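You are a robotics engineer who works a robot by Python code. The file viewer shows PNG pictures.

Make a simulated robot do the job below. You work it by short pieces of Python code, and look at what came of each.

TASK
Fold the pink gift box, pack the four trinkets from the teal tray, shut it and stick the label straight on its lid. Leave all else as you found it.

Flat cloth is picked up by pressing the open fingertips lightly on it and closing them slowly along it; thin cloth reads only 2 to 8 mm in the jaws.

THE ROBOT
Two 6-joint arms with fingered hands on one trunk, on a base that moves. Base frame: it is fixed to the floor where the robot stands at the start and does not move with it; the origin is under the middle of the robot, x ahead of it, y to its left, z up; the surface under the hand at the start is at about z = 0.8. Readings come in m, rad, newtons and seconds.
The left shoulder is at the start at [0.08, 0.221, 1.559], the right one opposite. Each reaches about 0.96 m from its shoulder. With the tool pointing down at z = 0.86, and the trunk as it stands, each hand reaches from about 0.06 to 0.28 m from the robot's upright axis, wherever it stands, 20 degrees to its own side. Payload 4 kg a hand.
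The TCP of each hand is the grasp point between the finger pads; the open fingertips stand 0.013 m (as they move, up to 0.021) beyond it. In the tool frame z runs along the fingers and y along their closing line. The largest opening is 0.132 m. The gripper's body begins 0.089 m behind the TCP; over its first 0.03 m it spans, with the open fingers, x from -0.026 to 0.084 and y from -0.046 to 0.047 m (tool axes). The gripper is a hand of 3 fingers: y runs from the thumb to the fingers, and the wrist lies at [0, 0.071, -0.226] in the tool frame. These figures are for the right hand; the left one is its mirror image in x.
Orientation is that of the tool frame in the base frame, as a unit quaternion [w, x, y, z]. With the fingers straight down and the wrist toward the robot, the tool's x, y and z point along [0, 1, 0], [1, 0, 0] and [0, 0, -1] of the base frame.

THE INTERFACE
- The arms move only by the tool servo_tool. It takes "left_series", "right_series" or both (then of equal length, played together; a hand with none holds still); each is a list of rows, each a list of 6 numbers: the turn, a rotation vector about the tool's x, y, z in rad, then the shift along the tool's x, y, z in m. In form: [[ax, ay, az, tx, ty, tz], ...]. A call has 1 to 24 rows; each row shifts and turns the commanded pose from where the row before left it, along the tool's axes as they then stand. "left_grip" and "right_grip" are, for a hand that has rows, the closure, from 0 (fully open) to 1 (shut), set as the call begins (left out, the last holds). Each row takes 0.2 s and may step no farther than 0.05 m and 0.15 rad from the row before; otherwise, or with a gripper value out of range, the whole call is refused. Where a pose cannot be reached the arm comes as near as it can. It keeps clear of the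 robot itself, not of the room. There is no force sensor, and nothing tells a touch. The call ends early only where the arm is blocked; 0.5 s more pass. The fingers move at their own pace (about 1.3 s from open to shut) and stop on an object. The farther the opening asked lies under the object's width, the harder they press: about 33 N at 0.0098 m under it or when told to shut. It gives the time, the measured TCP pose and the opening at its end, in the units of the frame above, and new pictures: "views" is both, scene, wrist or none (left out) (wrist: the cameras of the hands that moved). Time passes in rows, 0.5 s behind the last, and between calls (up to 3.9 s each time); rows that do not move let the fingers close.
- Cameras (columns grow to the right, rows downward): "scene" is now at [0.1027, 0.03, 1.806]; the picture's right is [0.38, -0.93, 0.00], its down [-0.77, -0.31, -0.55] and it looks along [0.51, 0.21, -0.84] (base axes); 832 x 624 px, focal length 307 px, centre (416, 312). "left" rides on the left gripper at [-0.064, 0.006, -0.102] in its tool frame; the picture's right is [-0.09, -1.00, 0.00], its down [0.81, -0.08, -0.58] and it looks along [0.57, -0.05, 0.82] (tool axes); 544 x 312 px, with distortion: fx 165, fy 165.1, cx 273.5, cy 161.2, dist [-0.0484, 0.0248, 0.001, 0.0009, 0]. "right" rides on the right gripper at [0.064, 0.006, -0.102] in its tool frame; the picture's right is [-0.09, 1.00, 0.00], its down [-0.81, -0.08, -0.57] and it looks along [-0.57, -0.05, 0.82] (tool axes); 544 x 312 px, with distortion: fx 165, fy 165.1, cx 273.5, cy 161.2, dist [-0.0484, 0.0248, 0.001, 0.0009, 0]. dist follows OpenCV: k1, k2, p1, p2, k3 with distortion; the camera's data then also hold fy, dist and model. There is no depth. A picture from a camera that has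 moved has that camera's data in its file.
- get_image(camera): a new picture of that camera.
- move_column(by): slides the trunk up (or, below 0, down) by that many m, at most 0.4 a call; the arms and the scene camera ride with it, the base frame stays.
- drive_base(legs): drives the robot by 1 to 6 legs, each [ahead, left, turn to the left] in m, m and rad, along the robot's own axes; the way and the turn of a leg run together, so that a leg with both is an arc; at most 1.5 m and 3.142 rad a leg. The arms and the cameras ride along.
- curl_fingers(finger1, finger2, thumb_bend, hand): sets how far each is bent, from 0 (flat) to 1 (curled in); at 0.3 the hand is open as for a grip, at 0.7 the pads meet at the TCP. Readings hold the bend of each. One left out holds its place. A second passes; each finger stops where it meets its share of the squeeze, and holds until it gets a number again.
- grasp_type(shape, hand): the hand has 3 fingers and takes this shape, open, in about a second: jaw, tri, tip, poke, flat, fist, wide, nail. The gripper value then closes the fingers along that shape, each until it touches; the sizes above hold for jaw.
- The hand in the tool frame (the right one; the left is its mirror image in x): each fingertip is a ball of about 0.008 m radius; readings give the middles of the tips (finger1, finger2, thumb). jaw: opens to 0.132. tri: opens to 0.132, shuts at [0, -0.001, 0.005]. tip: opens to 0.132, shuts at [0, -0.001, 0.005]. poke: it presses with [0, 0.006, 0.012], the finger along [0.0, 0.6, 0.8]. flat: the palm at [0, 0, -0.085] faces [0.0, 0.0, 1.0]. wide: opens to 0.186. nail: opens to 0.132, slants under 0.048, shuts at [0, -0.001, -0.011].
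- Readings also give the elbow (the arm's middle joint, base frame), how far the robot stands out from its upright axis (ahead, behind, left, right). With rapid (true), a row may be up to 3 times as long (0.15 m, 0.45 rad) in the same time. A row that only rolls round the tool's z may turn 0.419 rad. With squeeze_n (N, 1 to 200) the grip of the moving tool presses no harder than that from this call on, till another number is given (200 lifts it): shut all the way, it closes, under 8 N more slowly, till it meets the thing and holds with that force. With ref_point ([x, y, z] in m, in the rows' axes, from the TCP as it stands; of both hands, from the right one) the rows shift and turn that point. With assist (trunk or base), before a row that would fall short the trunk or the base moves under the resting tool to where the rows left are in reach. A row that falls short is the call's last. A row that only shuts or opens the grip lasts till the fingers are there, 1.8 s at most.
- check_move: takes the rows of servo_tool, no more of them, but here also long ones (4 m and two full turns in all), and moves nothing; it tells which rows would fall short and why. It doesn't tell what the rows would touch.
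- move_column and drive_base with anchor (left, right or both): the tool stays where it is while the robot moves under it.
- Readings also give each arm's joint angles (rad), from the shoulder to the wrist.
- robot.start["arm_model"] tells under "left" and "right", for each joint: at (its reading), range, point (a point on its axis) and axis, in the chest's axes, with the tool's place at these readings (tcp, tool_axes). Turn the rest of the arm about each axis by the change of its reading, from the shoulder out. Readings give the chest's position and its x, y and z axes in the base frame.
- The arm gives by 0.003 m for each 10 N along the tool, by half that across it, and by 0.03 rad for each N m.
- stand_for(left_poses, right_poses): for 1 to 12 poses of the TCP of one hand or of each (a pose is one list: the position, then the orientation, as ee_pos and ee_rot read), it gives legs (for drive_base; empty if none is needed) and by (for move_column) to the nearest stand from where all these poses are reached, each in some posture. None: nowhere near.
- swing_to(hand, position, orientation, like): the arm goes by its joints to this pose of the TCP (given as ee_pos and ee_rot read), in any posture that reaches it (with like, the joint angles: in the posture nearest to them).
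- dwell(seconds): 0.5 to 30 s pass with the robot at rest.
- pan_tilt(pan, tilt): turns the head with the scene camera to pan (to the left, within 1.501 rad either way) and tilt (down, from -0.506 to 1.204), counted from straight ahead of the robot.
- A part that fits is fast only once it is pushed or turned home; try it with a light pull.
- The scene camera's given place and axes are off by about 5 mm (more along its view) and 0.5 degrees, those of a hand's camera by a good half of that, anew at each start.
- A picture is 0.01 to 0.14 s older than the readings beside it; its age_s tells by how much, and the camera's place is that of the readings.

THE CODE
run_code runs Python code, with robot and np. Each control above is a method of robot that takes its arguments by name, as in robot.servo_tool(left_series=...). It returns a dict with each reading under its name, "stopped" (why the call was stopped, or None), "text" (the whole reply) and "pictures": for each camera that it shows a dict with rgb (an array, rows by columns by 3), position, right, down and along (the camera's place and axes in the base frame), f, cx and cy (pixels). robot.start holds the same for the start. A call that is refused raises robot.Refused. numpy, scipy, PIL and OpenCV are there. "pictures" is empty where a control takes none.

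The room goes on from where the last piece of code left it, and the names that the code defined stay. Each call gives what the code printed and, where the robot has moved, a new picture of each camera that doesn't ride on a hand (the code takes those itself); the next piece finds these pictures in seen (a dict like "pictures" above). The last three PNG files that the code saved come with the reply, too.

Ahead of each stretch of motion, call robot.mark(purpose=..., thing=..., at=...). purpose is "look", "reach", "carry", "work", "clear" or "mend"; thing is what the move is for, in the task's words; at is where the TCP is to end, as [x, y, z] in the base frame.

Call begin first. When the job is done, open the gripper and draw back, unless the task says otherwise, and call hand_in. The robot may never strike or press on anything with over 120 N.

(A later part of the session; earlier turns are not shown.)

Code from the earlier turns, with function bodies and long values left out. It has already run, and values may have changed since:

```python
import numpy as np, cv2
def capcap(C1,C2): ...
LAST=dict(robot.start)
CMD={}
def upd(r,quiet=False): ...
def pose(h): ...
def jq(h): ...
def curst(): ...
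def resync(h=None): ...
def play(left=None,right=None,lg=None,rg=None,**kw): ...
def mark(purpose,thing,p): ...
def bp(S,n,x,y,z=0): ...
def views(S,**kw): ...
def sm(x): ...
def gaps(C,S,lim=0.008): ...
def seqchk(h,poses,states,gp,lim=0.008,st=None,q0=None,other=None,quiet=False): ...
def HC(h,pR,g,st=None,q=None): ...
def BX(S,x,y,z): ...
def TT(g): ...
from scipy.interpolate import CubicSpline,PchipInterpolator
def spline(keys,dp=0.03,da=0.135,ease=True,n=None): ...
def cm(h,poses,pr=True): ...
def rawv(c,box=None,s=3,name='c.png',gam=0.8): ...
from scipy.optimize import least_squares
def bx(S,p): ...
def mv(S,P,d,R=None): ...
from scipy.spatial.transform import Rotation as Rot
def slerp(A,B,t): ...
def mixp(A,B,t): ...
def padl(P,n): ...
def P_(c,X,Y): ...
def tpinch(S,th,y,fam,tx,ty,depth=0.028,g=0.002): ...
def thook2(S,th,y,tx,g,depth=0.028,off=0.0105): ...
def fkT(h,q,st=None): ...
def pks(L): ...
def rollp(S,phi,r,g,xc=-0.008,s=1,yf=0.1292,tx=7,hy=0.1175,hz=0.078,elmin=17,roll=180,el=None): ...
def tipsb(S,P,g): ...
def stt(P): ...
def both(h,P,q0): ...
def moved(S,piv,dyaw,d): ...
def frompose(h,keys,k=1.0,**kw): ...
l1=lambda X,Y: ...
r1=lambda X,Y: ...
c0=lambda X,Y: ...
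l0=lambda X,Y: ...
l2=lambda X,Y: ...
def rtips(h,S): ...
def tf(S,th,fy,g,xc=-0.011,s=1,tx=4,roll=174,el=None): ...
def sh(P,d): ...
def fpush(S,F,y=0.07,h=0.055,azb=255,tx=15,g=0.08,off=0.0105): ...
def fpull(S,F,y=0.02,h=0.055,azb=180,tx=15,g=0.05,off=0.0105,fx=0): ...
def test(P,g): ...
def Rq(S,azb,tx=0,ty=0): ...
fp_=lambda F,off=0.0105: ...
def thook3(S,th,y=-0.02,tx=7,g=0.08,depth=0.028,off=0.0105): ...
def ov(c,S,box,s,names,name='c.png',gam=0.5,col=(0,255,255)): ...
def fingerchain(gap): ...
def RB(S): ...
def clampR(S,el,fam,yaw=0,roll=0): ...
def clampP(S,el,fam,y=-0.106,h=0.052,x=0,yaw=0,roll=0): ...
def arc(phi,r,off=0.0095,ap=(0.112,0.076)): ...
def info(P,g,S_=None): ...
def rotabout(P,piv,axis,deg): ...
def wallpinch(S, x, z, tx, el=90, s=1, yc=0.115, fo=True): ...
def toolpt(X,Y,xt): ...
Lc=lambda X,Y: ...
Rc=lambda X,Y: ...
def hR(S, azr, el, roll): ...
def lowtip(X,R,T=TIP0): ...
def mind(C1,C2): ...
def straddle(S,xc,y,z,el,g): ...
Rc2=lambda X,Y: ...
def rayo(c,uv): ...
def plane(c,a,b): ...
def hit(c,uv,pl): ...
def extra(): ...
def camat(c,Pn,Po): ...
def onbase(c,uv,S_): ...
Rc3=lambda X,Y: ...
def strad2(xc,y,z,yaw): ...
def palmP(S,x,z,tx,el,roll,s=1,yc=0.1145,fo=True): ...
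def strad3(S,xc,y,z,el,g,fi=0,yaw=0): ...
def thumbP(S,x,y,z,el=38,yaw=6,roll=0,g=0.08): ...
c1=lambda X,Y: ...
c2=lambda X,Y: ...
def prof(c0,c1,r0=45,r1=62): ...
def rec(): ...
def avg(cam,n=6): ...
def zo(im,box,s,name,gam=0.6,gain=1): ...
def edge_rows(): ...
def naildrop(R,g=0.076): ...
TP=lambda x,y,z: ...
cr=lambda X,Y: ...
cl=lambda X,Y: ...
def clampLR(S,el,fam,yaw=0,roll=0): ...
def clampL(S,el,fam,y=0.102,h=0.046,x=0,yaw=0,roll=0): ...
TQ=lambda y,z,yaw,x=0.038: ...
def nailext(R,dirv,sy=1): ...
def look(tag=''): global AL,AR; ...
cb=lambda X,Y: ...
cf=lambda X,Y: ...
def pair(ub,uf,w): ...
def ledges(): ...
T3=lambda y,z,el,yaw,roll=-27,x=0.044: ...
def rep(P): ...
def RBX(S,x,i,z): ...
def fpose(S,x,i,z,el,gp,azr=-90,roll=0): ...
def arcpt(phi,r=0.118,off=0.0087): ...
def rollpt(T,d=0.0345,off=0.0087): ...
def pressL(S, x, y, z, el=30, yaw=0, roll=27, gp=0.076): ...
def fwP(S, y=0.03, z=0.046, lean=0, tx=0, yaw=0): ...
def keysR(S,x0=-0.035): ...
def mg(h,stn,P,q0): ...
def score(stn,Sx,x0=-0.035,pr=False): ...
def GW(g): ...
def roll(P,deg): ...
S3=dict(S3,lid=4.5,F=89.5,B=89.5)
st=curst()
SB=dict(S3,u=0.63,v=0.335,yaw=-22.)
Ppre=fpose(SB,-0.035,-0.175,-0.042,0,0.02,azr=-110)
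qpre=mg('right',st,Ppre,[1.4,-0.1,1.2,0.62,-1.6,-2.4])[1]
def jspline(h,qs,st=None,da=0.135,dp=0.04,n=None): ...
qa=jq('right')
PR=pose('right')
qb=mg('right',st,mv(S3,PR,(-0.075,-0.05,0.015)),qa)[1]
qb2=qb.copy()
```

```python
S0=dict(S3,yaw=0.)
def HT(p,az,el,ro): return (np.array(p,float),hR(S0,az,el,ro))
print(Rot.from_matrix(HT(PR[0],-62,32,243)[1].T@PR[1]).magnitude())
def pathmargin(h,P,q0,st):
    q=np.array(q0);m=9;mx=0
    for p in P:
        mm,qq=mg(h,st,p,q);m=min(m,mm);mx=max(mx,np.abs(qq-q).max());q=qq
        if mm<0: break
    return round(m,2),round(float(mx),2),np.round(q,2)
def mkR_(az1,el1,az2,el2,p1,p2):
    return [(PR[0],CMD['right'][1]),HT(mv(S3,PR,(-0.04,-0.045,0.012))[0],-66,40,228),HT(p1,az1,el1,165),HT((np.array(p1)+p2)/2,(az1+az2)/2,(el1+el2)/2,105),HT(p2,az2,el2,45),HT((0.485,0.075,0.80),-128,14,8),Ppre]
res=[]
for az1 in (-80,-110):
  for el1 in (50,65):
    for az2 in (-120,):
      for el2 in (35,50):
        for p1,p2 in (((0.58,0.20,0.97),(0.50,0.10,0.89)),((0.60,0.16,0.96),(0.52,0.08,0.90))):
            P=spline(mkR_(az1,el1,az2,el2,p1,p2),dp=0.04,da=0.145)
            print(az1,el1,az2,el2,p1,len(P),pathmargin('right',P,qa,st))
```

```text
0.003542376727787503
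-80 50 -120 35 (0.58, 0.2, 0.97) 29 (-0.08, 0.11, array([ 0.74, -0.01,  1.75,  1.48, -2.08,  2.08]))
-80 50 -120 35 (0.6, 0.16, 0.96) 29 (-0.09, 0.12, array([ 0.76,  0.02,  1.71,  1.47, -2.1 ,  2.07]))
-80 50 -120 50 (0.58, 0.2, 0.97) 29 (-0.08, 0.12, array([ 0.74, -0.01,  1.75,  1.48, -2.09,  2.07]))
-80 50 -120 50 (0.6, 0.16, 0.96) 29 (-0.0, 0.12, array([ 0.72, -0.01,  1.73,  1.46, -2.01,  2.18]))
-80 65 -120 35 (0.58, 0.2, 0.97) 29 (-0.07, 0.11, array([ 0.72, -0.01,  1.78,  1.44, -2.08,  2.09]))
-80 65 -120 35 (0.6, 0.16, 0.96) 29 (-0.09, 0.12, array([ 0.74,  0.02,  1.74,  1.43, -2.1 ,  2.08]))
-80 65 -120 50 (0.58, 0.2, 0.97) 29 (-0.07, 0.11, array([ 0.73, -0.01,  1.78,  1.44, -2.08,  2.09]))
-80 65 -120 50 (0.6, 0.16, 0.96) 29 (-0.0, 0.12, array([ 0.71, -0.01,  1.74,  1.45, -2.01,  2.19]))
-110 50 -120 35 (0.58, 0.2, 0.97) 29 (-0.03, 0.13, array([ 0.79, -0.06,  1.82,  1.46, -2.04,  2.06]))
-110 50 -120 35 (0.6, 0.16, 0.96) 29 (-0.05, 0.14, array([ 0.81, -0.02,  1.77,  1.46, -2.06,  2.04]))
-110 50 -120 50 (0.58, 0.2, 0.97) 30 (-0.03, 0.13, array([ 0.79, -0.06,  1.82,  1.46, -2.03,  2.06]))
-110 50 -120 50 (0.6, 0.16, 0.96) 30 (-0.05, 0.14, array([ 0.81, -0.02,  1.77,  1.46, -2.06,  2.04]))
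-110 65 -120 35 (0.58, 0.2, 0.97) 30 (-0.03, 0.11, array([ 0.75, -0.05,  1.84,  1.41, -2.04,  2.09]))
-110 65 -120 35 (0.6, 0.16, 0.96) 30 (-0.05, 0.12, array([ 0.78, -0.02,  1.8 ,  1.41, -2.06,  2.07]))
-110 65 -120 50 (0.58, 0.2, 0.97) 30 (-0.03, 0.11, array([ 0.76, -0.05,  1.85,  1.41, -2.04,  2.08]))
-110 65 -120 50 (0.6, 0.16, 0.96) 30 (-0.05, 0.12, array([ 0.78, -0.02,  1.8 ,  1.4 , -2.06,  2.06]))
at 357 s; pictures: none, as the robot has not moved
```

```python
def bestq(h,P,ref):
    return mg(h,st,P,ref)
for ro,p in ((215,(0.61,0.25,0.97)),(180,(0.61,0.18,0.98)),(140,(0.60,0.14,0.98)),(100,(0.57,0.12,0.96)),(60,(0.53,0.10,0.92)),(25,(0.50,0.08,0.85))):
    print('roll',ro,p)
    for el in (10,25,40,55,70):
        o=[]
        for az in (-50,-70,-90,-110,-130,-150):
            ref=[0.8,0,1.6,1.0,-1.7,np.radians(ro)-1.9+ (az+62)/57*0.5]
            m,q=mg('right',st,HT(p,az,el,ro),ref);o.append('%5.2f(%4.1f)'%(m,q[5]))
        print('  el',el,' '.join(o))
```

```text
roll 215 (0.61, 0.25, 0.97)
  el 10 -0.31( 2.2) -0.10( 2.2)  0.12( 2.1)  0.35( 2.0)  0.61( 1.8)  0.50( 1.4)
  el 25 -0.29( 2.1) -0.07( 2.2)  0.16( 2.1)  0.41( 2.1)  0.61( 2.0)  0.45( 1.6)
  el 40 -0.27( 2.1) -0.05( 2.1)  0.19( 2.1)  0.47( 2.1)  0.43( 2.1)  0.35( 2.0)
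  el 55 -0.25( 2.0) -0.02( 2.1)  0.23( 2.2)  0.40( 2.2)  0.29( 2.3)  0.22( 2.8)
  el 70 -0.21( 1.9)  0.02( 2.0)  0.27( 2.2)  0.29( 2.4)  0.21( 2.6) -0.20( 3.2)
roll 180 (0.61, 0.18, 0.98)
  el 10 -0.77( 1.6) -0.55( 1.7) -0.33( 1.7) -0.12( 1.6)  0.10( 1.5)  0.34( 1.3)
  el 25 -0.73( 1.7) -0.51( 1.7) -0.29( 1.7) -0.07( 1.7)  0.17( 1.6)  0.46( 1.5)
  el 40 -0.71( 1.7) -0.49( 1.7) -0.27( 1.7) -0.03( 1.7)  0.23( 1.7)  0.45( 1.6)
  el 55 -0.70( 1.5) -0.48( 1.6) -0.25( 1.7) -0.01( 1.8)  0.28( 1.8)  0.31( 1.9)
  el 70 -0.67( 1.4) -0.46( 1.6) -0.24( 1.7)  0.01( 1.8)  0.29( 2.0)  0.23( 2.1)
roll 140 (0.6, 0.14, 0.98)
  el 10 -0.95(-0.9) -0.98( 0.7) -0.78( 1.0) -0.56( 1.0) -0.34( 0.9) -0.11( 0.8)
  el 25 -1.08(-0.8) -0.94( 0.9) -0.73( 1.1) -0.51( 1.1) -0.28( 1.1) -0.03( 1.0)
  el 40 -1.06(-0.5) -0.92( 0.9) -0.71( 1.1) -0.48( 1.2) -0.24( 1.2)  0.03( 1.2)
  el 55 -1.01(-0.4) -0.89( 0.8) -0.69( 1.1) -0.47( 1.2) -0.22( 1.3)  0.06( 1.4)
  el 70 -0.93(-0.3) -0.85( 0.6) -0.67( 1.1) -0.46( 1.3) -0.23( 1.4)  0.04( 1.6)
roll 100 (0.57, 0.12, 0.96)
  el 10 -0.70(-2.0) -0.83(-1.6) -0.88(-0.9) -0.78(-0.3) -0.60(-0.0) -0.38( 0.1)
  el 25 -0.72(-2.0) -0.85(-1.5) -0.88(-0.7) -0.77(-0.1) -0.58( 0.2) -0.36( 0.3)
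  el 40 -0.70(-1.8) -0.83(-1.4) -0.86(-0.6) -0.75( 0.0) -0.57( 0.3) -0.34( 0.5)
  el 55 -0.66(-1.7) -0.79(-1.2) -0.83(-0.5) -0.75( 0.1) -0.57( 0.5) -0.35( 0.7)
  el 70 -0.59(-1.5) -0.72(-1.1) -0.79(-0.5) -0.74( 0.2) -0.59( 0.6) -0.39( 0.9)
roll 60 (0.53, 0.1, 0.92)
  el 10 -0.38(-2.4) -0.47(-2.1) -0.52(-1.8) -0.52(-1.5) -0.44(-1.2) -0.31(-1.0)
  el 25 -0.36(-2.3) -0.45(-2.1) -0.51(-1.7) -0.51(-1.4) -0.45(-1.0) -0.32(-0.8)
  el 40 -0.30(-2.2) -0.40(-2.0) -0.47(-1.7) -0.50(-1.3) -0.46(-0.9) -0.34(-0.6)
  el 55 -0.21(-2.1) -0.33(-1.9) -0.42(-1.6) -0.48(-1.2) -0.47(-0.8) -0.40(-0.4)
  el 70 -0.08(-2.0) -0.23(-1.7) -0.36(-1.4) -0.46(-1.1) -0.51(-0.7) -0.48(-0.2)
roll 25 (0.5, 0.08, 0.85)
  el 10 -0.02(-2.7) -0.05(-2.5) -0.07(-2.3) -0.06(-2.1) -0.01(-1.9)  0.09(-1.7)
  el 25  0.01(-2.7) -0.02(-2.5) -0.04(-2.2) -0.03(-2.0)  0.02(-1.8)  0.11(-1.5)
  el 40  0.11(-2.6)  0.07(-2.4)  0.04(-2.2)  0.03(-1.9)  0.04(-1.6)  0.10(-1.3)
  el 55  0.27(-2.6)  0.20(-2.3)  0.13(-2.1)  0.08(-1.8)  0.05(-1.5)  0.05(-1.1)
  el 70  0.47(-2.5)  0.36(-2.2)  0.23(-1.9)  0.12(-1.6)  0.01(-1.3) -0.07(-1.0)
at 357 s; pictures: none, as the robot has not moved
```

```python
LO=np.array([-1.8675,-1.15,0.035,-2.86,-2.007,-3.0]);HI=np.array([1.8675,2.164,2.565,2.86,2.007,3.0])
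def jopt(h,qa,qb,pts,st,n=12,mar=0.17,wp=12.,lo=None,hi=None):
    qa=np.array(qa);qb=np.array(qb);pts=np.array(pts)
    lo=LO if lo is None else lo;hi=HI if hi is None else hi
    tp=np.linspace(0,1,len(pts));des=PchipInterpolator(tp,pts)(np.linspace(0,1,n+2))[1:-1]
    x0=np.clip(np.linspace(qa,qb,n+2)[1:-1],lo+mar+1e-3,hi-mar-1e-3)
    def res(x):
        Q=np.vstack([qa,x.reshape(n,6),qb])
        return np.r_[(np.diff(Q,axis=0)*np.array([1,1,1,1,1,1.5])).ravel(),2*np.diff(Q,2,axis=0).ravel(),wp*np.array([fkT(h,q,st)[0]-d for q,d in zip(Q[1:-1],des)]).ravel()]
    r=least_squares(res,x0.ravel(),bounds=(np.tile(lo+mar,n),np.tile(hi-mar,n)),max_nfev=40)
    return np.vstack([qa,r.x.reshape(n,6),qb])
Q=jopt('right',qa,qpre,[PR[0],(0.59,0.24,0.975),(0.585,0.15,0.99),(0.57,0.09,0.985),(0.53,0.06,0.95),(0.485,0.06,0.86),Ppre[0]],st)
print(np.round(Q,2))
PP=jspline('right',Q,st);print(len(PP));print([tuple(np.round(p[0],2).tolist()) for p in PP[::3]])
seqchk('right',PP,[S3]*len(PP),[0.05]*3+[0.02]*(len(PP)-3),0.03)
print([tuple(np.round(p[0]+p[1]@np.array([0,0.071,-0.226]),2).tolist()) for p in PP[::3]])
cm('right',PP[:24])
```

```text
[[ 0.54 -0.03  1.66  1.42 -1.74  2.48]
 [ 0.7  -0.17  1.9   1.42 -1.79  2.09]
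 [ 0.86 -0.3   2.09  1.38 -1.83  1.69]
 [ 1.02 -0.41  2.21  1.31 -1.84  1.28]
 [ 1.16 -0.48  2.27  1.22 -1.84  0.86]
 [ 1.28 -0.52  2.27  1.12 -1.84  0.44]
 [ 1.39 -0.53  2.25  1.01 -1.84  0.01]
 [ 1.5  -0.52  2.2   0.9  -1.84 -0.41]
 [ 1.6  -0.47  2.12  0.8  -1.84 -0.83]
 [ 1.67 -0.4   1.98  0.71 -1.84 -1.24]
 [ 1.7  -0.28  1.77  0.64 -1.84 -1.63]
 [ 1.7  -0.14  1.46  0.6  -1.8  -1.97]
 [ 1.7   0.02  1.06  0.6  -1.69 -2.28]
 [ 1.7   0.19  0.62  0.61 -1.5  -2.57]]
33
[(0.61, 0.33, 0.95), (0.6, 0.29, 0.96), (0.6, 0.25, 0.97), (0.59, 0.21, 0.98), (0.59, 0.16, 0.99), (0.58, 0.12, 0.99), (0.57, 0.09, 0.99), (0.55, 0.07, 0.97), (0.53, 0.06, 0.94), (0.51, 0.06, 0.89), (0.49, 0.06, 0.8)]
right 33 rows; ikerr 0.0001 margin [0.17 0.62 0.29 1.44 0.17 0.43] max step 0.33 other (9,) q end [ 1.7   0.19  0.62  0.61 -1.5  -2.57]
    ('th0', 'lid') rows 0-0 min 24.1 mm at 0
    ('th0', 'T') rows 0-0 min 29.4 mm at 0
    ('th1', 'lid') rows 0-0 min 25.6 mm at 0
[(0.64, 0.12, 1.05), (0.58, 0.09, 1.08), (0.52, 0.08, 1.11), (0.46, 0.07, 1.12), (0.42, 0.07, 1.13), (0.39, 0.07, 1.12), (0.37, 0.06, 1.1), (0.35, 0.04, 1.08), (0.33, 0.01, 1.05), (0.33, -0.04, 0.99), (0.33, -0.09, 0.88)]
   CM: every row is in reach
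at 357 s; pictures: scene
```

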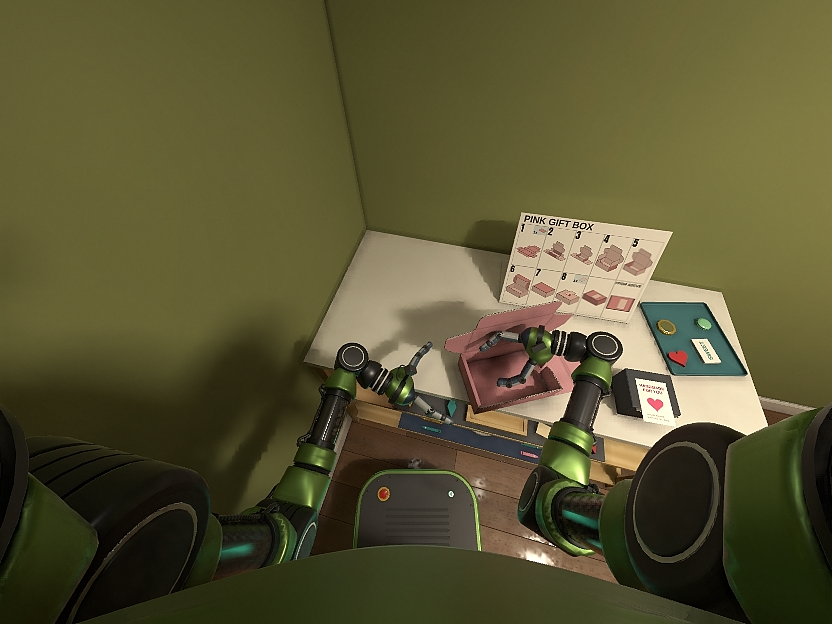

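```python
PL=pose('left')
Pw=wallpinch(S3,-0.017,0.042,11,85)
Pa=sh(Pw,(0,0,0.062))
Pm=mixp(PL,Pa,0.55);Pm=(BX(S3,-0.03,0.165,0.125),Pm[1])
PLa,PLn=frompose('left',[Pm,Pa],n=18)
print(max(Rot.from_matrix(a[1].T@b[1]).magnitude() for a,b in zip(PLa,PLa[1:])))
seqchk('left',PLn,[S3]*18,list(np.interp(np.arange(18),[0,7],[0.18,0.045])),0.02)
cm('left',PLa)
qL=jq('left');qR=jq('right');o=[]
for a,b,g in zip(PLn,PP,np.interp(np.arange(18),[0,7],[0.18,0.045])):
    qL=mg('left',st,a,qL)[1];qR=mg('right',st,b,qR)[1]
    o.append(round(float(capcap(HC('left',a,g,st,qL),HC('right',b,0.03,st,qR))[0]),3))
print(o)
cm('right',PP[1::2]+[PP[-1]])
```

```text
0.10260545772969161
left 18 rows; ikerr 0.0000 margin [0.99 0.83 0.53 1.59 0.23 0.4 ] max step 0.19 other (9,) q end [-0.88  0.01  1.85  0.21 -1.08  2.6 ]
   CM: every row is in reach
[0.138, 0.126, 0.118, 0.116, 0.119, 0.123, 0.129, 0.14, 0.145, 0.147, 0.144, 0.14, 0.132, 0.118, 0.105, 0.094, 0.086, 0.078]
   CM: every row is in reach
at 357 s; pictures: scene
```

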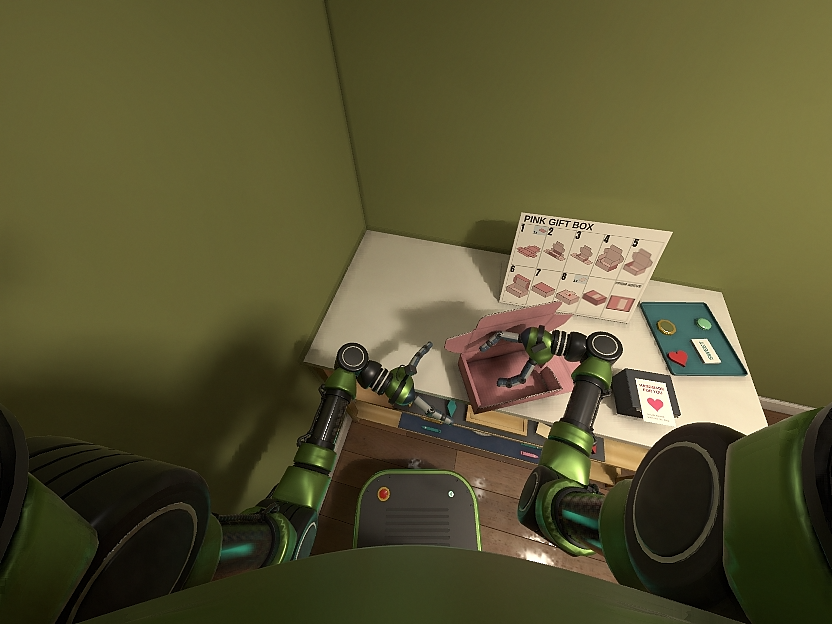

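```python
PLa,PLn=frompose('left',[Pm,Pa],n=24)
mark('reach','pink gift box',Pa[0])
play(left=PLa,right=PP[:24],lg=GW(0.045),rg=GW(0.02),squeeze_n=30); extra()
print(bx(S3,pose('left')[0]),bx(S3,Pa[0]),jq('right'))
views(S3)
```

```text
left p [0.5782 0.3733 0.9136] err mm [1.6 0.6 2.7] deg [ 0.4 -0.   0.2] gap 0.0448 q [-0.89  0.01  1.86  0.19 -1.09  2.62]
right p [0.5414 0.0606 0.9569] err mm [ 0.5 -0.6  1.5] deg [0.4 0.3 0.2] gap 0.0199 q [ 1.65 -0.44  2.07  0.76 -1.86 -0.99]
['t: 362.5'] None
[-0.0161  0.1151  0.1106] [-0.0178  0.1153  0.1079] [ 1.648 -0.44   2.073  0.764 -1.864 -0.99 ]
at 362 s; pictures: scene, a.png, b.png
```

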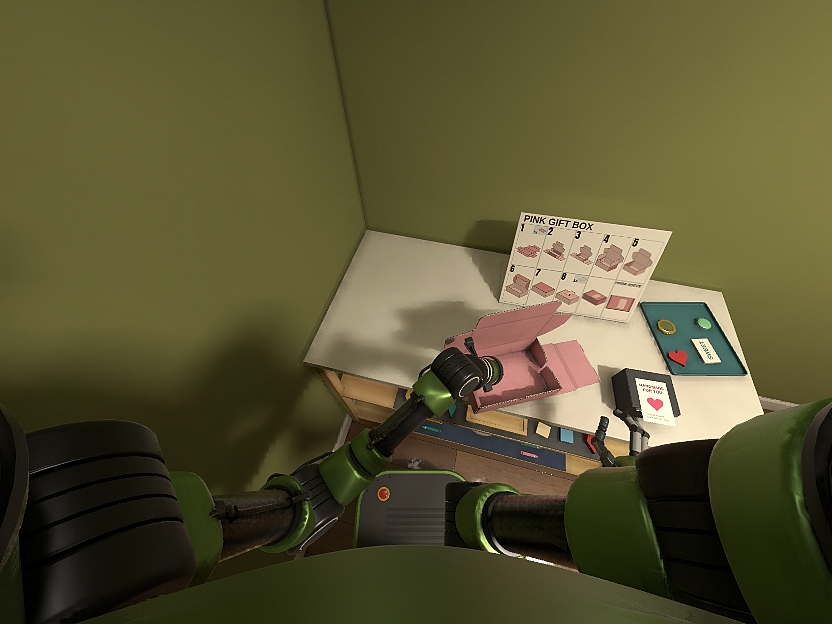

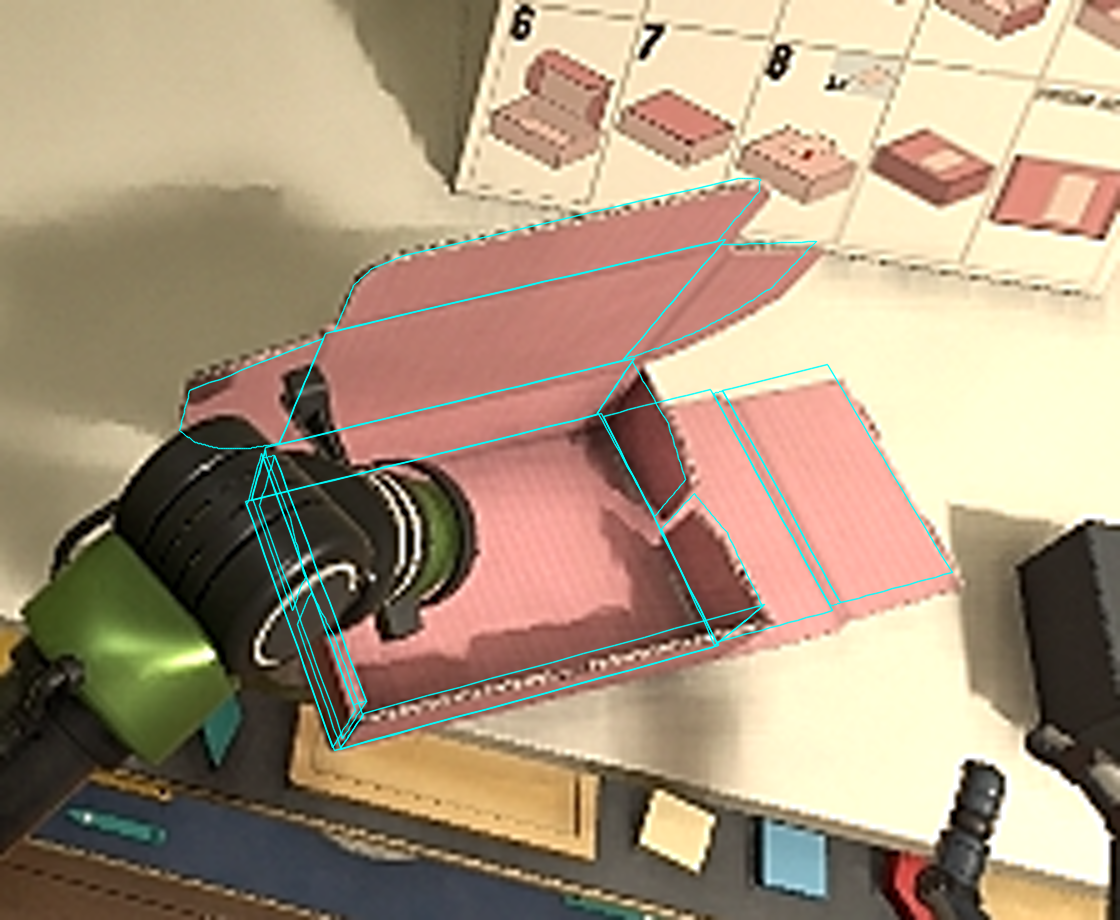

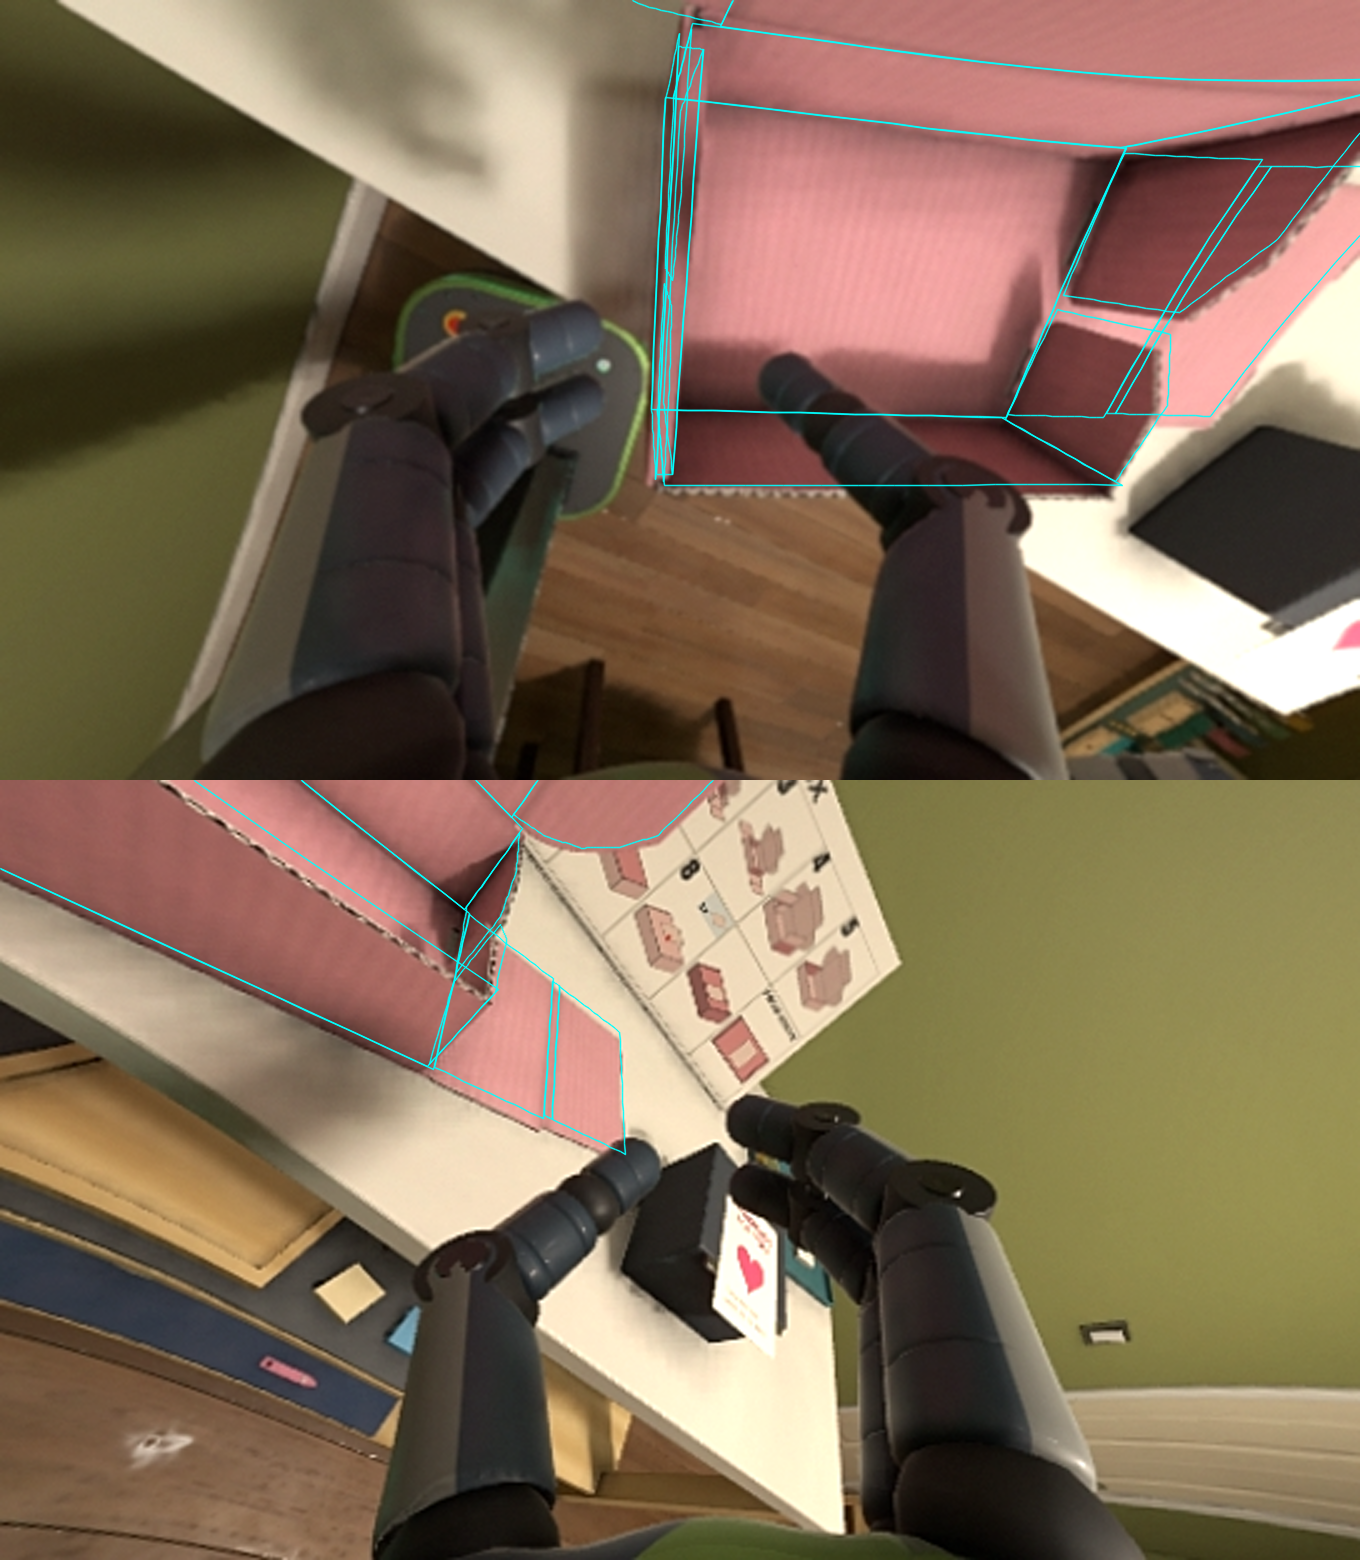

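```python
S3=dict(S3,F=88.5)
S3['u'],S3['v']=BX(S3,-0.001,0.001,0)[:2]
def WP(S,z=0.042): return wallpinch(S,-0.019,z,11,89)
Pw=WP(S3)
PLa,PLn=frompose('left',[Pw],n=9)
seqchk('left',PLn,[S3]*9,[0.045]*9,0.02); cm('left',PLa)
SB=dict(S3,u=0.63,v=0.335,yaw=-22.)
tt=np.array([0.04,0.12,0.22,0.34,0.46,0.58,0.70,0.81,0.90,0.965,1.0])
Ss=[dict(S3,u=S3['u']+(SB['u']-S3['u'])*t,v=S3['v']+(SB['v']-S3['v'])*np.sin(min(1,t*2)*np.pi/2),yaw=S3['yaw']+(SB['yaw']-S3['yaw'])*t) for t in tt]
print([ (round(float(bp(s,'IR',-0.0722,-0.278)[0]),3),round(float(bp(s,'IR',-0.0722,-0.278)[1]),3)) for s in Ss])
print([ (round(float(bp(s,'IR',0.0722,-0.278)[0]),3),round(float(bp(s,'IR',0.0722,-0.278)[1]),3)) for s in Ss])
qq=mg('left',st,Pw,jq('left'))[1]
seqchk('left',[WP(s) for s in Ss],Ss,[0.012]*len(Ss),0.02,q0=qq)
print([{a:round(float(b)*1000) for a,b in gaps(HC('right',Ppre,0.02,st,qpre),s,0.03).items()} for s in Ss])
# dispenser near side from the scene picture
rawv('scene',(590,350,700,440),8,'c.png')
```

```text
left 9 rows; ikerr 0.0001 margin [0.96 1.16 0.72 2.66 0.92 0.39] max step 0.02 other (9,) q end [-0.9   0.03  1.67  0.16 -0.98  2.61]
    ('f22', 'SL') rows 1-8 min 15.0 mm at 3
    ('f22', 'tL') rows 1-4 min 17.9 mm at 2
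    ('cam', 'dL') rows 1-2 min 19.0 mm at 1
    ('f12', 'SL') rows 2-8 min 15.2 mm at 3
    ('f12', 'tL') rows 2-4 min 17.9 mm at 3
    ('th2', 'IL') rows 2-8 min 16.2 mm at 8
    ('f22', 'eFL') rows 3-8 min 18.8 mm at 3
    ('f12', 'eFL') rows 5-8 min 19.0 mm at 5
   CM: every row is in reach
[(0.702, 0.005), (0.681, 0.015), (0.654, 0.028), (0.622, 0.041), (0.591, 0.051), (0.559, 0.058), (0.529, 0.068), (0.502, 0.079), (0.481, 0.09), (0.467, 0.099), (0.459, 0.104)]
[(0.832, 0.069), (0.815, 0.07), (0.792, 0.07), (0.764, 0.069), (0.735, 0.064), (0.704, 0.056), (0.672, 0.05), (0.643, 0.048), (0.619, 0.048), (0.602, 0.049), (0.593, 0.05)]
left 11 rows; ikerr 0.0000 margin [1.   1.15 0.86 2.13 0.45 0.47] max step 0.18 other (9,) q end [-0.51  0.23  1.41  0.73 -1.56  1.41]
    ('f11', 'eFL') rows 0-10 min 16.9 mm at 1
    ('f11', 'SL') rows 0-10 min 13.1 mm at 10
    ('f11', 'tL') rows 0-10 min 17.9 mm at 1
    ('f12', 'eFL') rows 0-10 min 2.9 mm at 1
    ('f12', 'eBL') rows 0-10 min 7.9 mm at 5
    ('f12', 'SL') rows 0-10 min -0.7 mm at 10
    ('f12', 'tL') rows 0-10 min 18.7 mm at 1
    ('f12', 'IL') rows 0-10 min 9.3 mm at 5
    ('f21', 'eFL') rows 0-10 min 16.7 mm at 1
    ('f21', 'SL') rows 0-10 min 13.1 mm at 1
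    ('f21', 'tL') rows 0-10 min 19.8 mm at 1
    ('f22', 'eFL') rows 0-10 min 2.9 mm at 6
    ('f22', 'SL') rows 0-10 min -0.7 mm at 10
    ('f22', 'IL') rows 0-10 min 9.3 mm at 5
    ('th1', 'eFL') rows 0-10 min 19.2 mm at 2
    ('th1', 'tL') rows 0-10 min 18.1 mm at 6
    ('th1', 'IL') rows 0-10 min 12.8 mm at 6
    ('th2', 'eFL') rows 0-10 min 6.1 mm at 0
    ('th2', 'eBL') rows 0-10 min 19.3 mm at 4
    ('th2', 'SL') rows 0-10 min 9.7 mm at 3
    ('th2', 'tL') rows 0-10 min 19.3 mm at 6
    ('th2', 'IL') rows 0-10 min -0.3 mm at 6
[{}, {}, {}, {}, {}, {}, {}, {}, {}, {}, {}]
at 362 s; pictures: scene, c.png
```

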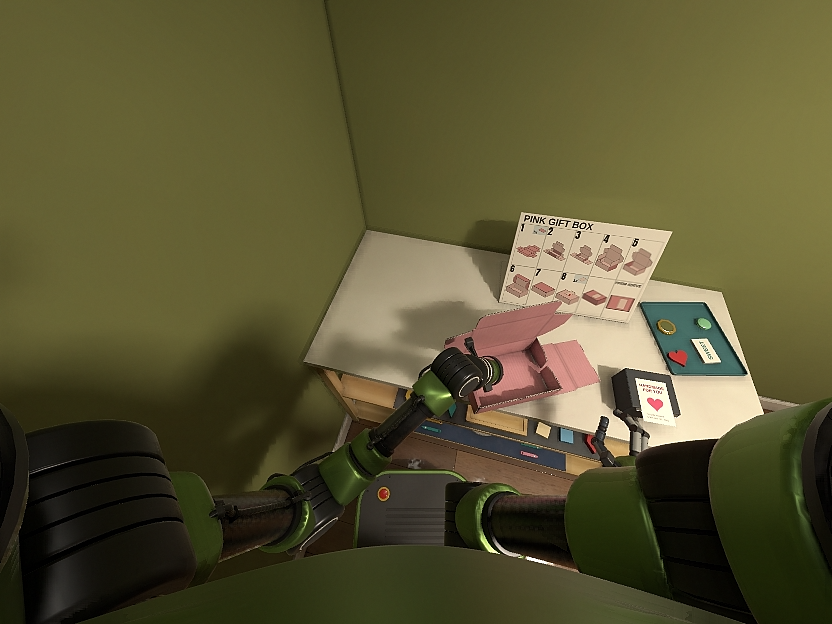

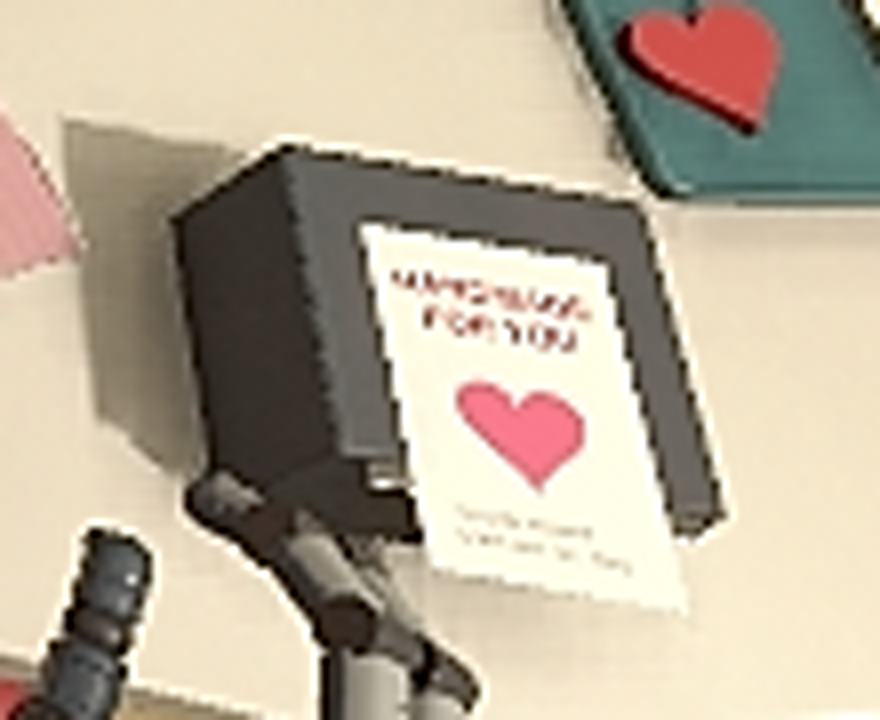

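```python
PLa,PLn=frompose('left',[Pw],n=9,k=0.6)
mark('reach','pink gift box',Pw[0])
play(left=PLa,right=PP[24:]); extra()
play(left=[CMD['left']],lg=1.0,squeeze_n=30); extra()
print(rtips('left',S3))
g=LAST['left_finger_gap']
if 0.004<g<0.016 and LAST['stopped'] is None:
    e=CMD['left'][0]-pose('left')[0]; off=bx(S3,pose('left')[0])-bx(S3,Pw[0]); print(e,off)
    P=[sh(mv(s,WP(s),off),e+np.array([0,0,0.001*(0<i<len(Ss)-2)])) for i,s in enumerate(Ss)]
    mark('carry','pink gift box',P[-1][0])
    play(left=P); extra()
views(SB)
```

```text
left p [0.5731 0.3737 0.848 ] err mm [0.5 2.2 0.7] deg [ 0.5 -0.1  0.2] gap 0.0448 q [-0.92  0.02  1.67  0.14 -0.97  2.63]
right p [0.4833 0.0737 0.7431] err mm [-0.9  1.5  0. ] deg [0.2 0.1 0.1] gap 0.0199 q [ 1.71  0.2   0.6   0.6  -1.49 -2.58]
['t: 364.8'] None
left p [0.5732 0.3736 0.8478] err mm [0.5 2.  0.5] deg [ 0.6 -0.1  0.2] gap 0.0068 q [-0.92  0.02  1.67  0.14 -0.97  2.63]
right p [0.4836 0.0734 0.7429] err mm [-0.5  1.3 -0.2] deg [0.3 0.4 0.2] gap 0.0199 q [ 1.71  0.2   0.6   0.6  -1.5  -2.58]
['t: 366.9'] None
[array([-0.0071,  0.1291,  0.042 ]), array([-0.03  ,  0.1285,  0.0371]), array([-0.0184,  0.1086,  0.0424])]
[-0.0005 -0.002  -0.0005] [ 0.0004  0.0016 -0.0011]
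left p [0.656  0.4492 0.8499] err mm [0.7 0.8 2.6] deg [ 0.2 -0.1  0. ] gap 0.0076 q [-0.52  0.23  1.42  0.72 -1.55  1.41]
right p [0.4836 0.0735 0.7429] err mm [-0.5  1.4 -0.2] deg [0.3 0.4 0.1] gap 0.0199 q [ 1.71  0.2   0.6   0.6  -1.5  -2.58]
['t: 369.7'] None
at 370 s; pictures: scene, a.png, b.png
```

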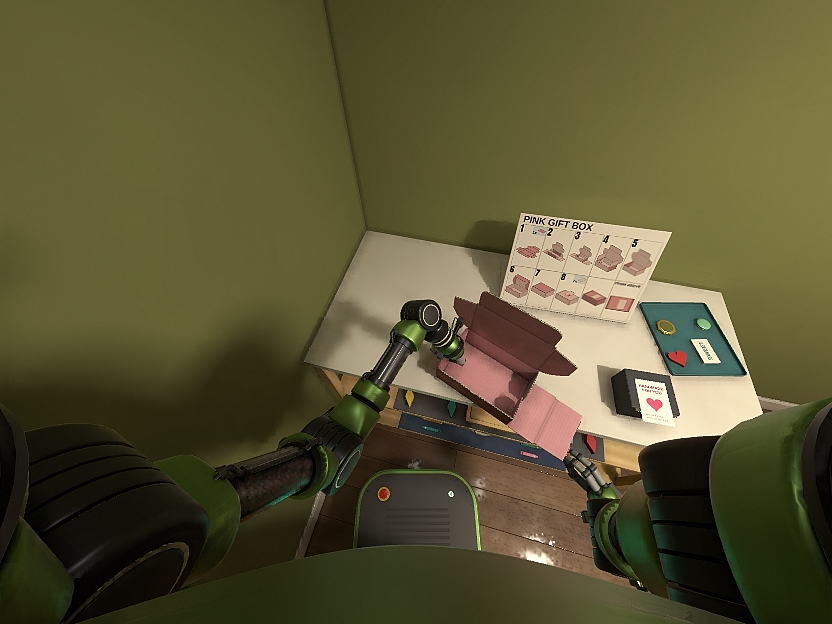

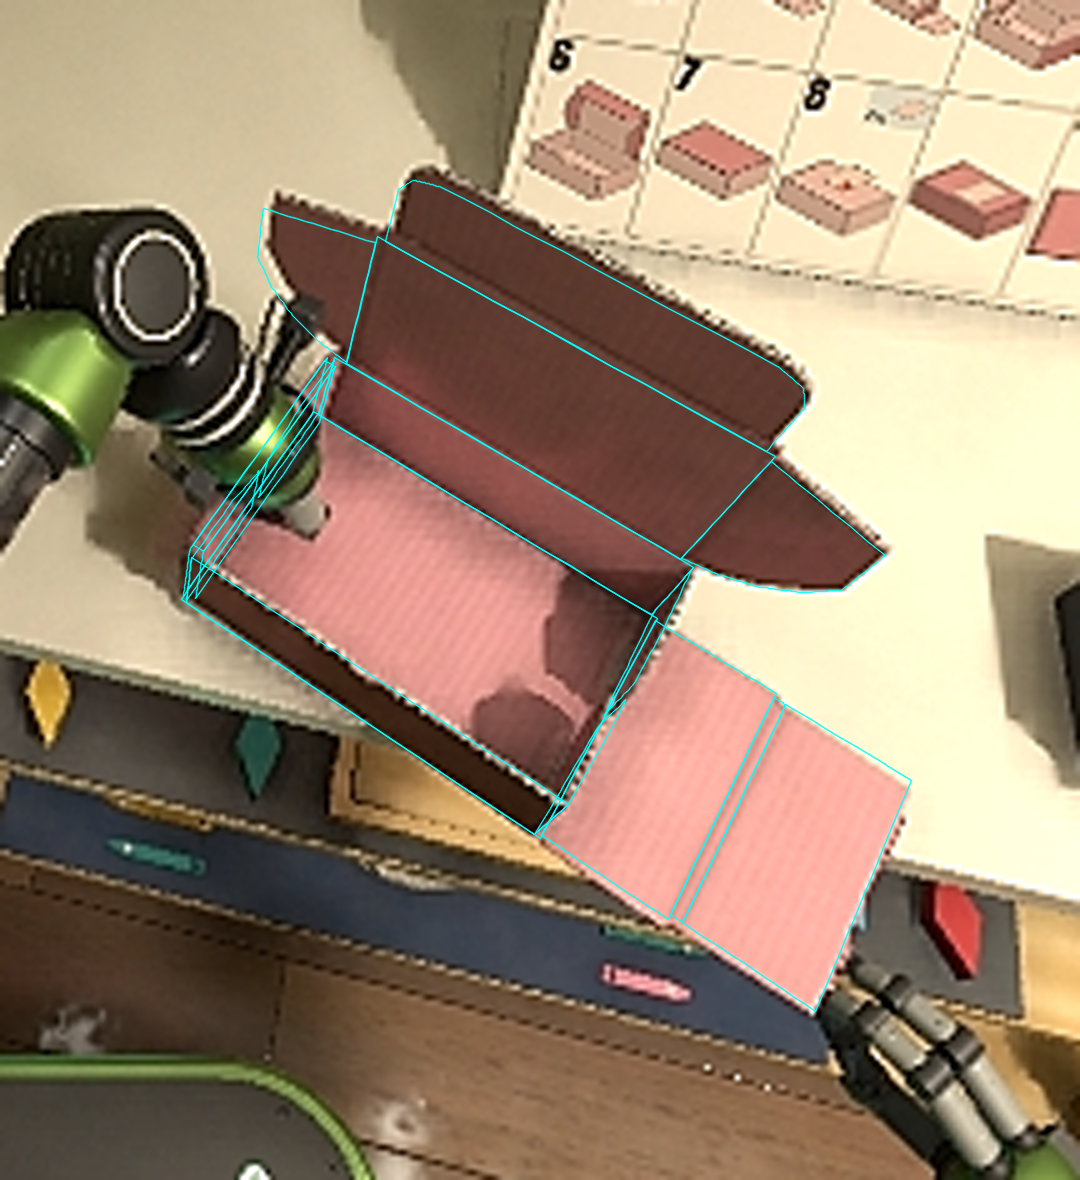

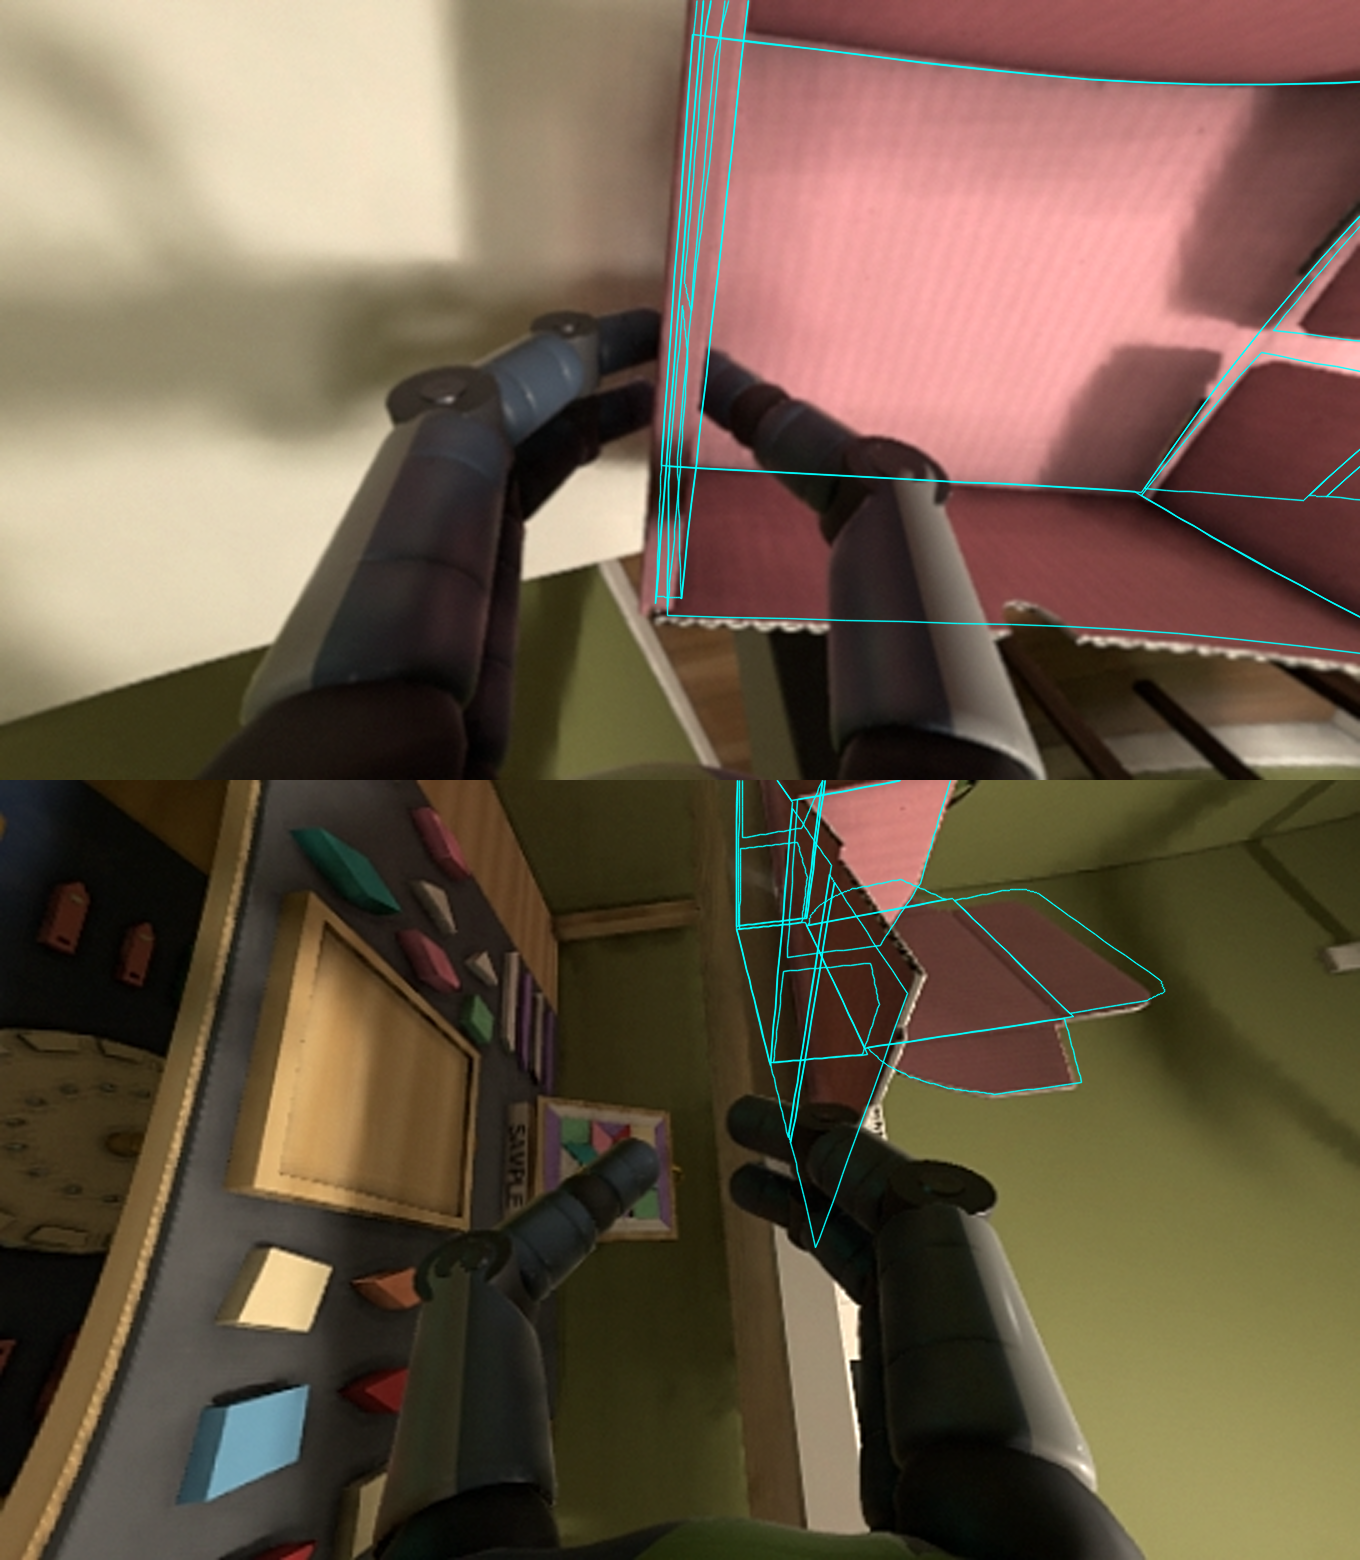

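```python
SB=dict(SB,eFR=86,eBR=86,lid=3.5,yaw=-22.3)
SB['u'],SB['v']=BX(SB,0.0,0.001,0)[:2]
def armR(S,phi,gp):
    return fpose(S,np.interp(phi,[0,20,90],[-0.035,-0.035,0.0]),*arcpt(phi),np.interp(phi,[0,30,60,90],[0,1,6,14]),gp,azr=np.interp(phi,[0,45,90],[-106,-101,-93]))
def rollR(S,T,gp=None,d=0.0345):
    gp=gp if gp is not None else np.interp(T,[0,90,120,150,180],[0.048,0.048,0.04,0.026,0.007])
    return fpose(S,np.interp(T,[0,90],[0,0.004]),*rollpt(T,d)[:2],np.interp(T,[0,30,60,90,120,150,180],[14,24,36,47,60,70,76]),gp,azr=np.interp(T,[0,90],[-93,-90]))
def thumb_i(S,P,gp): t=bx(S,P[0]+P[1]@np.array(TT(gp))); return round(float(t[1]+0.1187),4),round(float(t[2]),4)
q=jq('right')
for phi in (0,15,30,45,60,75,90):
    gp=0.02 if phi<55 else 0.048;P=armR(SB,phi,gp);m,q=mg('right',st,P,q)
    print(phi,round(m,2),thumb_i(SB,P,gp),{a:round(float(b)*1000,1) for a,b in gaps(HC('right',P,gp,st,q),dict(SB,SR=phi),0.006).items()})
for T in (15,30,60,90,105,120,135,150,165,180):
    gp=np.interp(T,[0,90,120,150,180],[0.048,0.048,0.04,0.026,0.007]);P=rollR(SB,T);m,q=mg('right',st,P,q);b=rollpt(T)[2]
    print('T',T,round(m,2),thumb_i(SB,P,gp),{a:round(float(b)*1000,1) for a,b in gaps(HC('right',P,gp,st,q),dict(SB,SR=90,tR=b,IR=T-b,eFR=90,eBR=90),0.006).items()},round(float(capcap(HC('right',P,gp,st,q),HC('left',pose('left'),0.008))[0]),3))
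```

```text
0 0.29 (-0.119, -0.0469) {('f11', 'IR'): -5.1, ('f12', 'IR'): -8.0, ('f21', 'IR'): -5.1, ('f22', 'IR'): -8.0}
15 0.29 (-0.1175, -0.0161) {('f11', 'IR'): -9.5, ('f12', 'IR'): -8.0, ('f21', 'IR'): -9.5, ('f22', 'IR'): -8.0}
30 0.23 (-0.1081, 0.0133) {('f11', 'IR'): -5.7, ('f12', 'IR'): -4.2, ('f21', 'IR'): -3.1, ('f22', 'IR'): -1.6}
45 0.19 (-0.0928, 0.0392) {('f11', 'IR'): -0.3, ('f12', 'IR'): -3.1, ('f21', 'IR'): 2.9, ('f22', 'IR'): 0.2}
60 0.21 (-0.0742, 0.0321) {('f12', 'IR'): -3.2, ('f22', 'IR'): -0.2}
75 0.22 (-0.0512, 0.0467) {('f12', 'IR'): -3.1, ('f22', 'IR'): -0.8}
90 0.25 (-0.0254, 0.054) {('f12', 'IR'): -2.9, ('f22', 'IR'): -1.7}
T 15 0.26 (-0.0211, 0.0567) {('f12', 'IR'): -2.7, ('f22', 'IR'): -1.7} 0.172
T 30 0.27 (-0.0168, 0.0575) {('f12', 'IR'): -2.5, ('f22', 'IR'): -1.8, ('th2', 'SR'): 4.4} 0.163
T 60 0.28 (-0.0117, 0.0548) {('f12', 'IR'): -2.1, ('f22', 'IR'): -1.9, ('th2', 'eFR'): 5.3, ('th2', 'eBR'): 3.2, ('th2', 'SR'): -0.7} 0.146
T 90 0.27 (-0.0111, 0.0469) {('f12', 'IR'): -2.0, ('f22', 'IR'): -2.0, ('th2', 'eFR'): 5.9, ('th2', 'eBR'): 2.3, ('th2', 'SR'): -1.3} 0.136
T 105 0.24 (-0.011, 0.0456) {('f12', 'IR'): -2.0, ('f22', 'IR'): -2.0, ('th2', 'eFR'): 5.8, ('th2', 'eBR'): 2.2, ('th2', 'SR'): -1.4} 0.135
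T 120 0.21 (-0.0121, 0.044) {('f12', 'IR'): -2.0, ('f22', 'IR'): -2.0, ('th2', 'eBR'): 3.4, ('th2', 'SR'): -0.2} 0.135
T 135 0.18 (-0.0109, 0.0424) {('f12', 'IR'): -2.1, ('f22', 'IR'): -2.1, ('th2', 'eFR'): 5.8, ('th2', 'eBR'): 2.2, ('th2', 'SR'): -1.4} 0.135
T 150 0.14 (-0.011, 0.041) {('f12', 'IR'): -2.2, ('f22', 'IR'): -2.2, ('th2', 'eFR'): 5.9, ('th2', 'eBR'): 2.3, ('th2', 'SR'): -1.3, ('wrist', 'T'): 4.9} 0.136
T 165 0.12 (-0.0091, 0.0392) {('f12', 'IR'): -2.2, ('f22', 'IR'): -2.2, ('th2', 'eFR'): 4.5, ('th2', 'eBR'): 0.5, ('th2', 'SR'): -3.2, ('wrist', 'T'): 2.0} 0.136
T 180 0.1 (-0.0083, 0.0384) {('f11', 'IR'): 5.6, ('f12', 'eFR'): 3.7, ('f12', 'IR'): -2.3, ('f21', 'IR'): 5.6, ('f22', 'eBR'): 3.7, ('f22', 'IR'): -2.3, ('th2', 'eFR'): 3.9, ('th2', 'eBR'): -0.3, ('th2', 'SR'): -4.0, ('th2', 'IR'): 5.6, ('wrist', 'T'): 1.0} 0.138
at 370 s; pictures: none, as the robot has not moved
```

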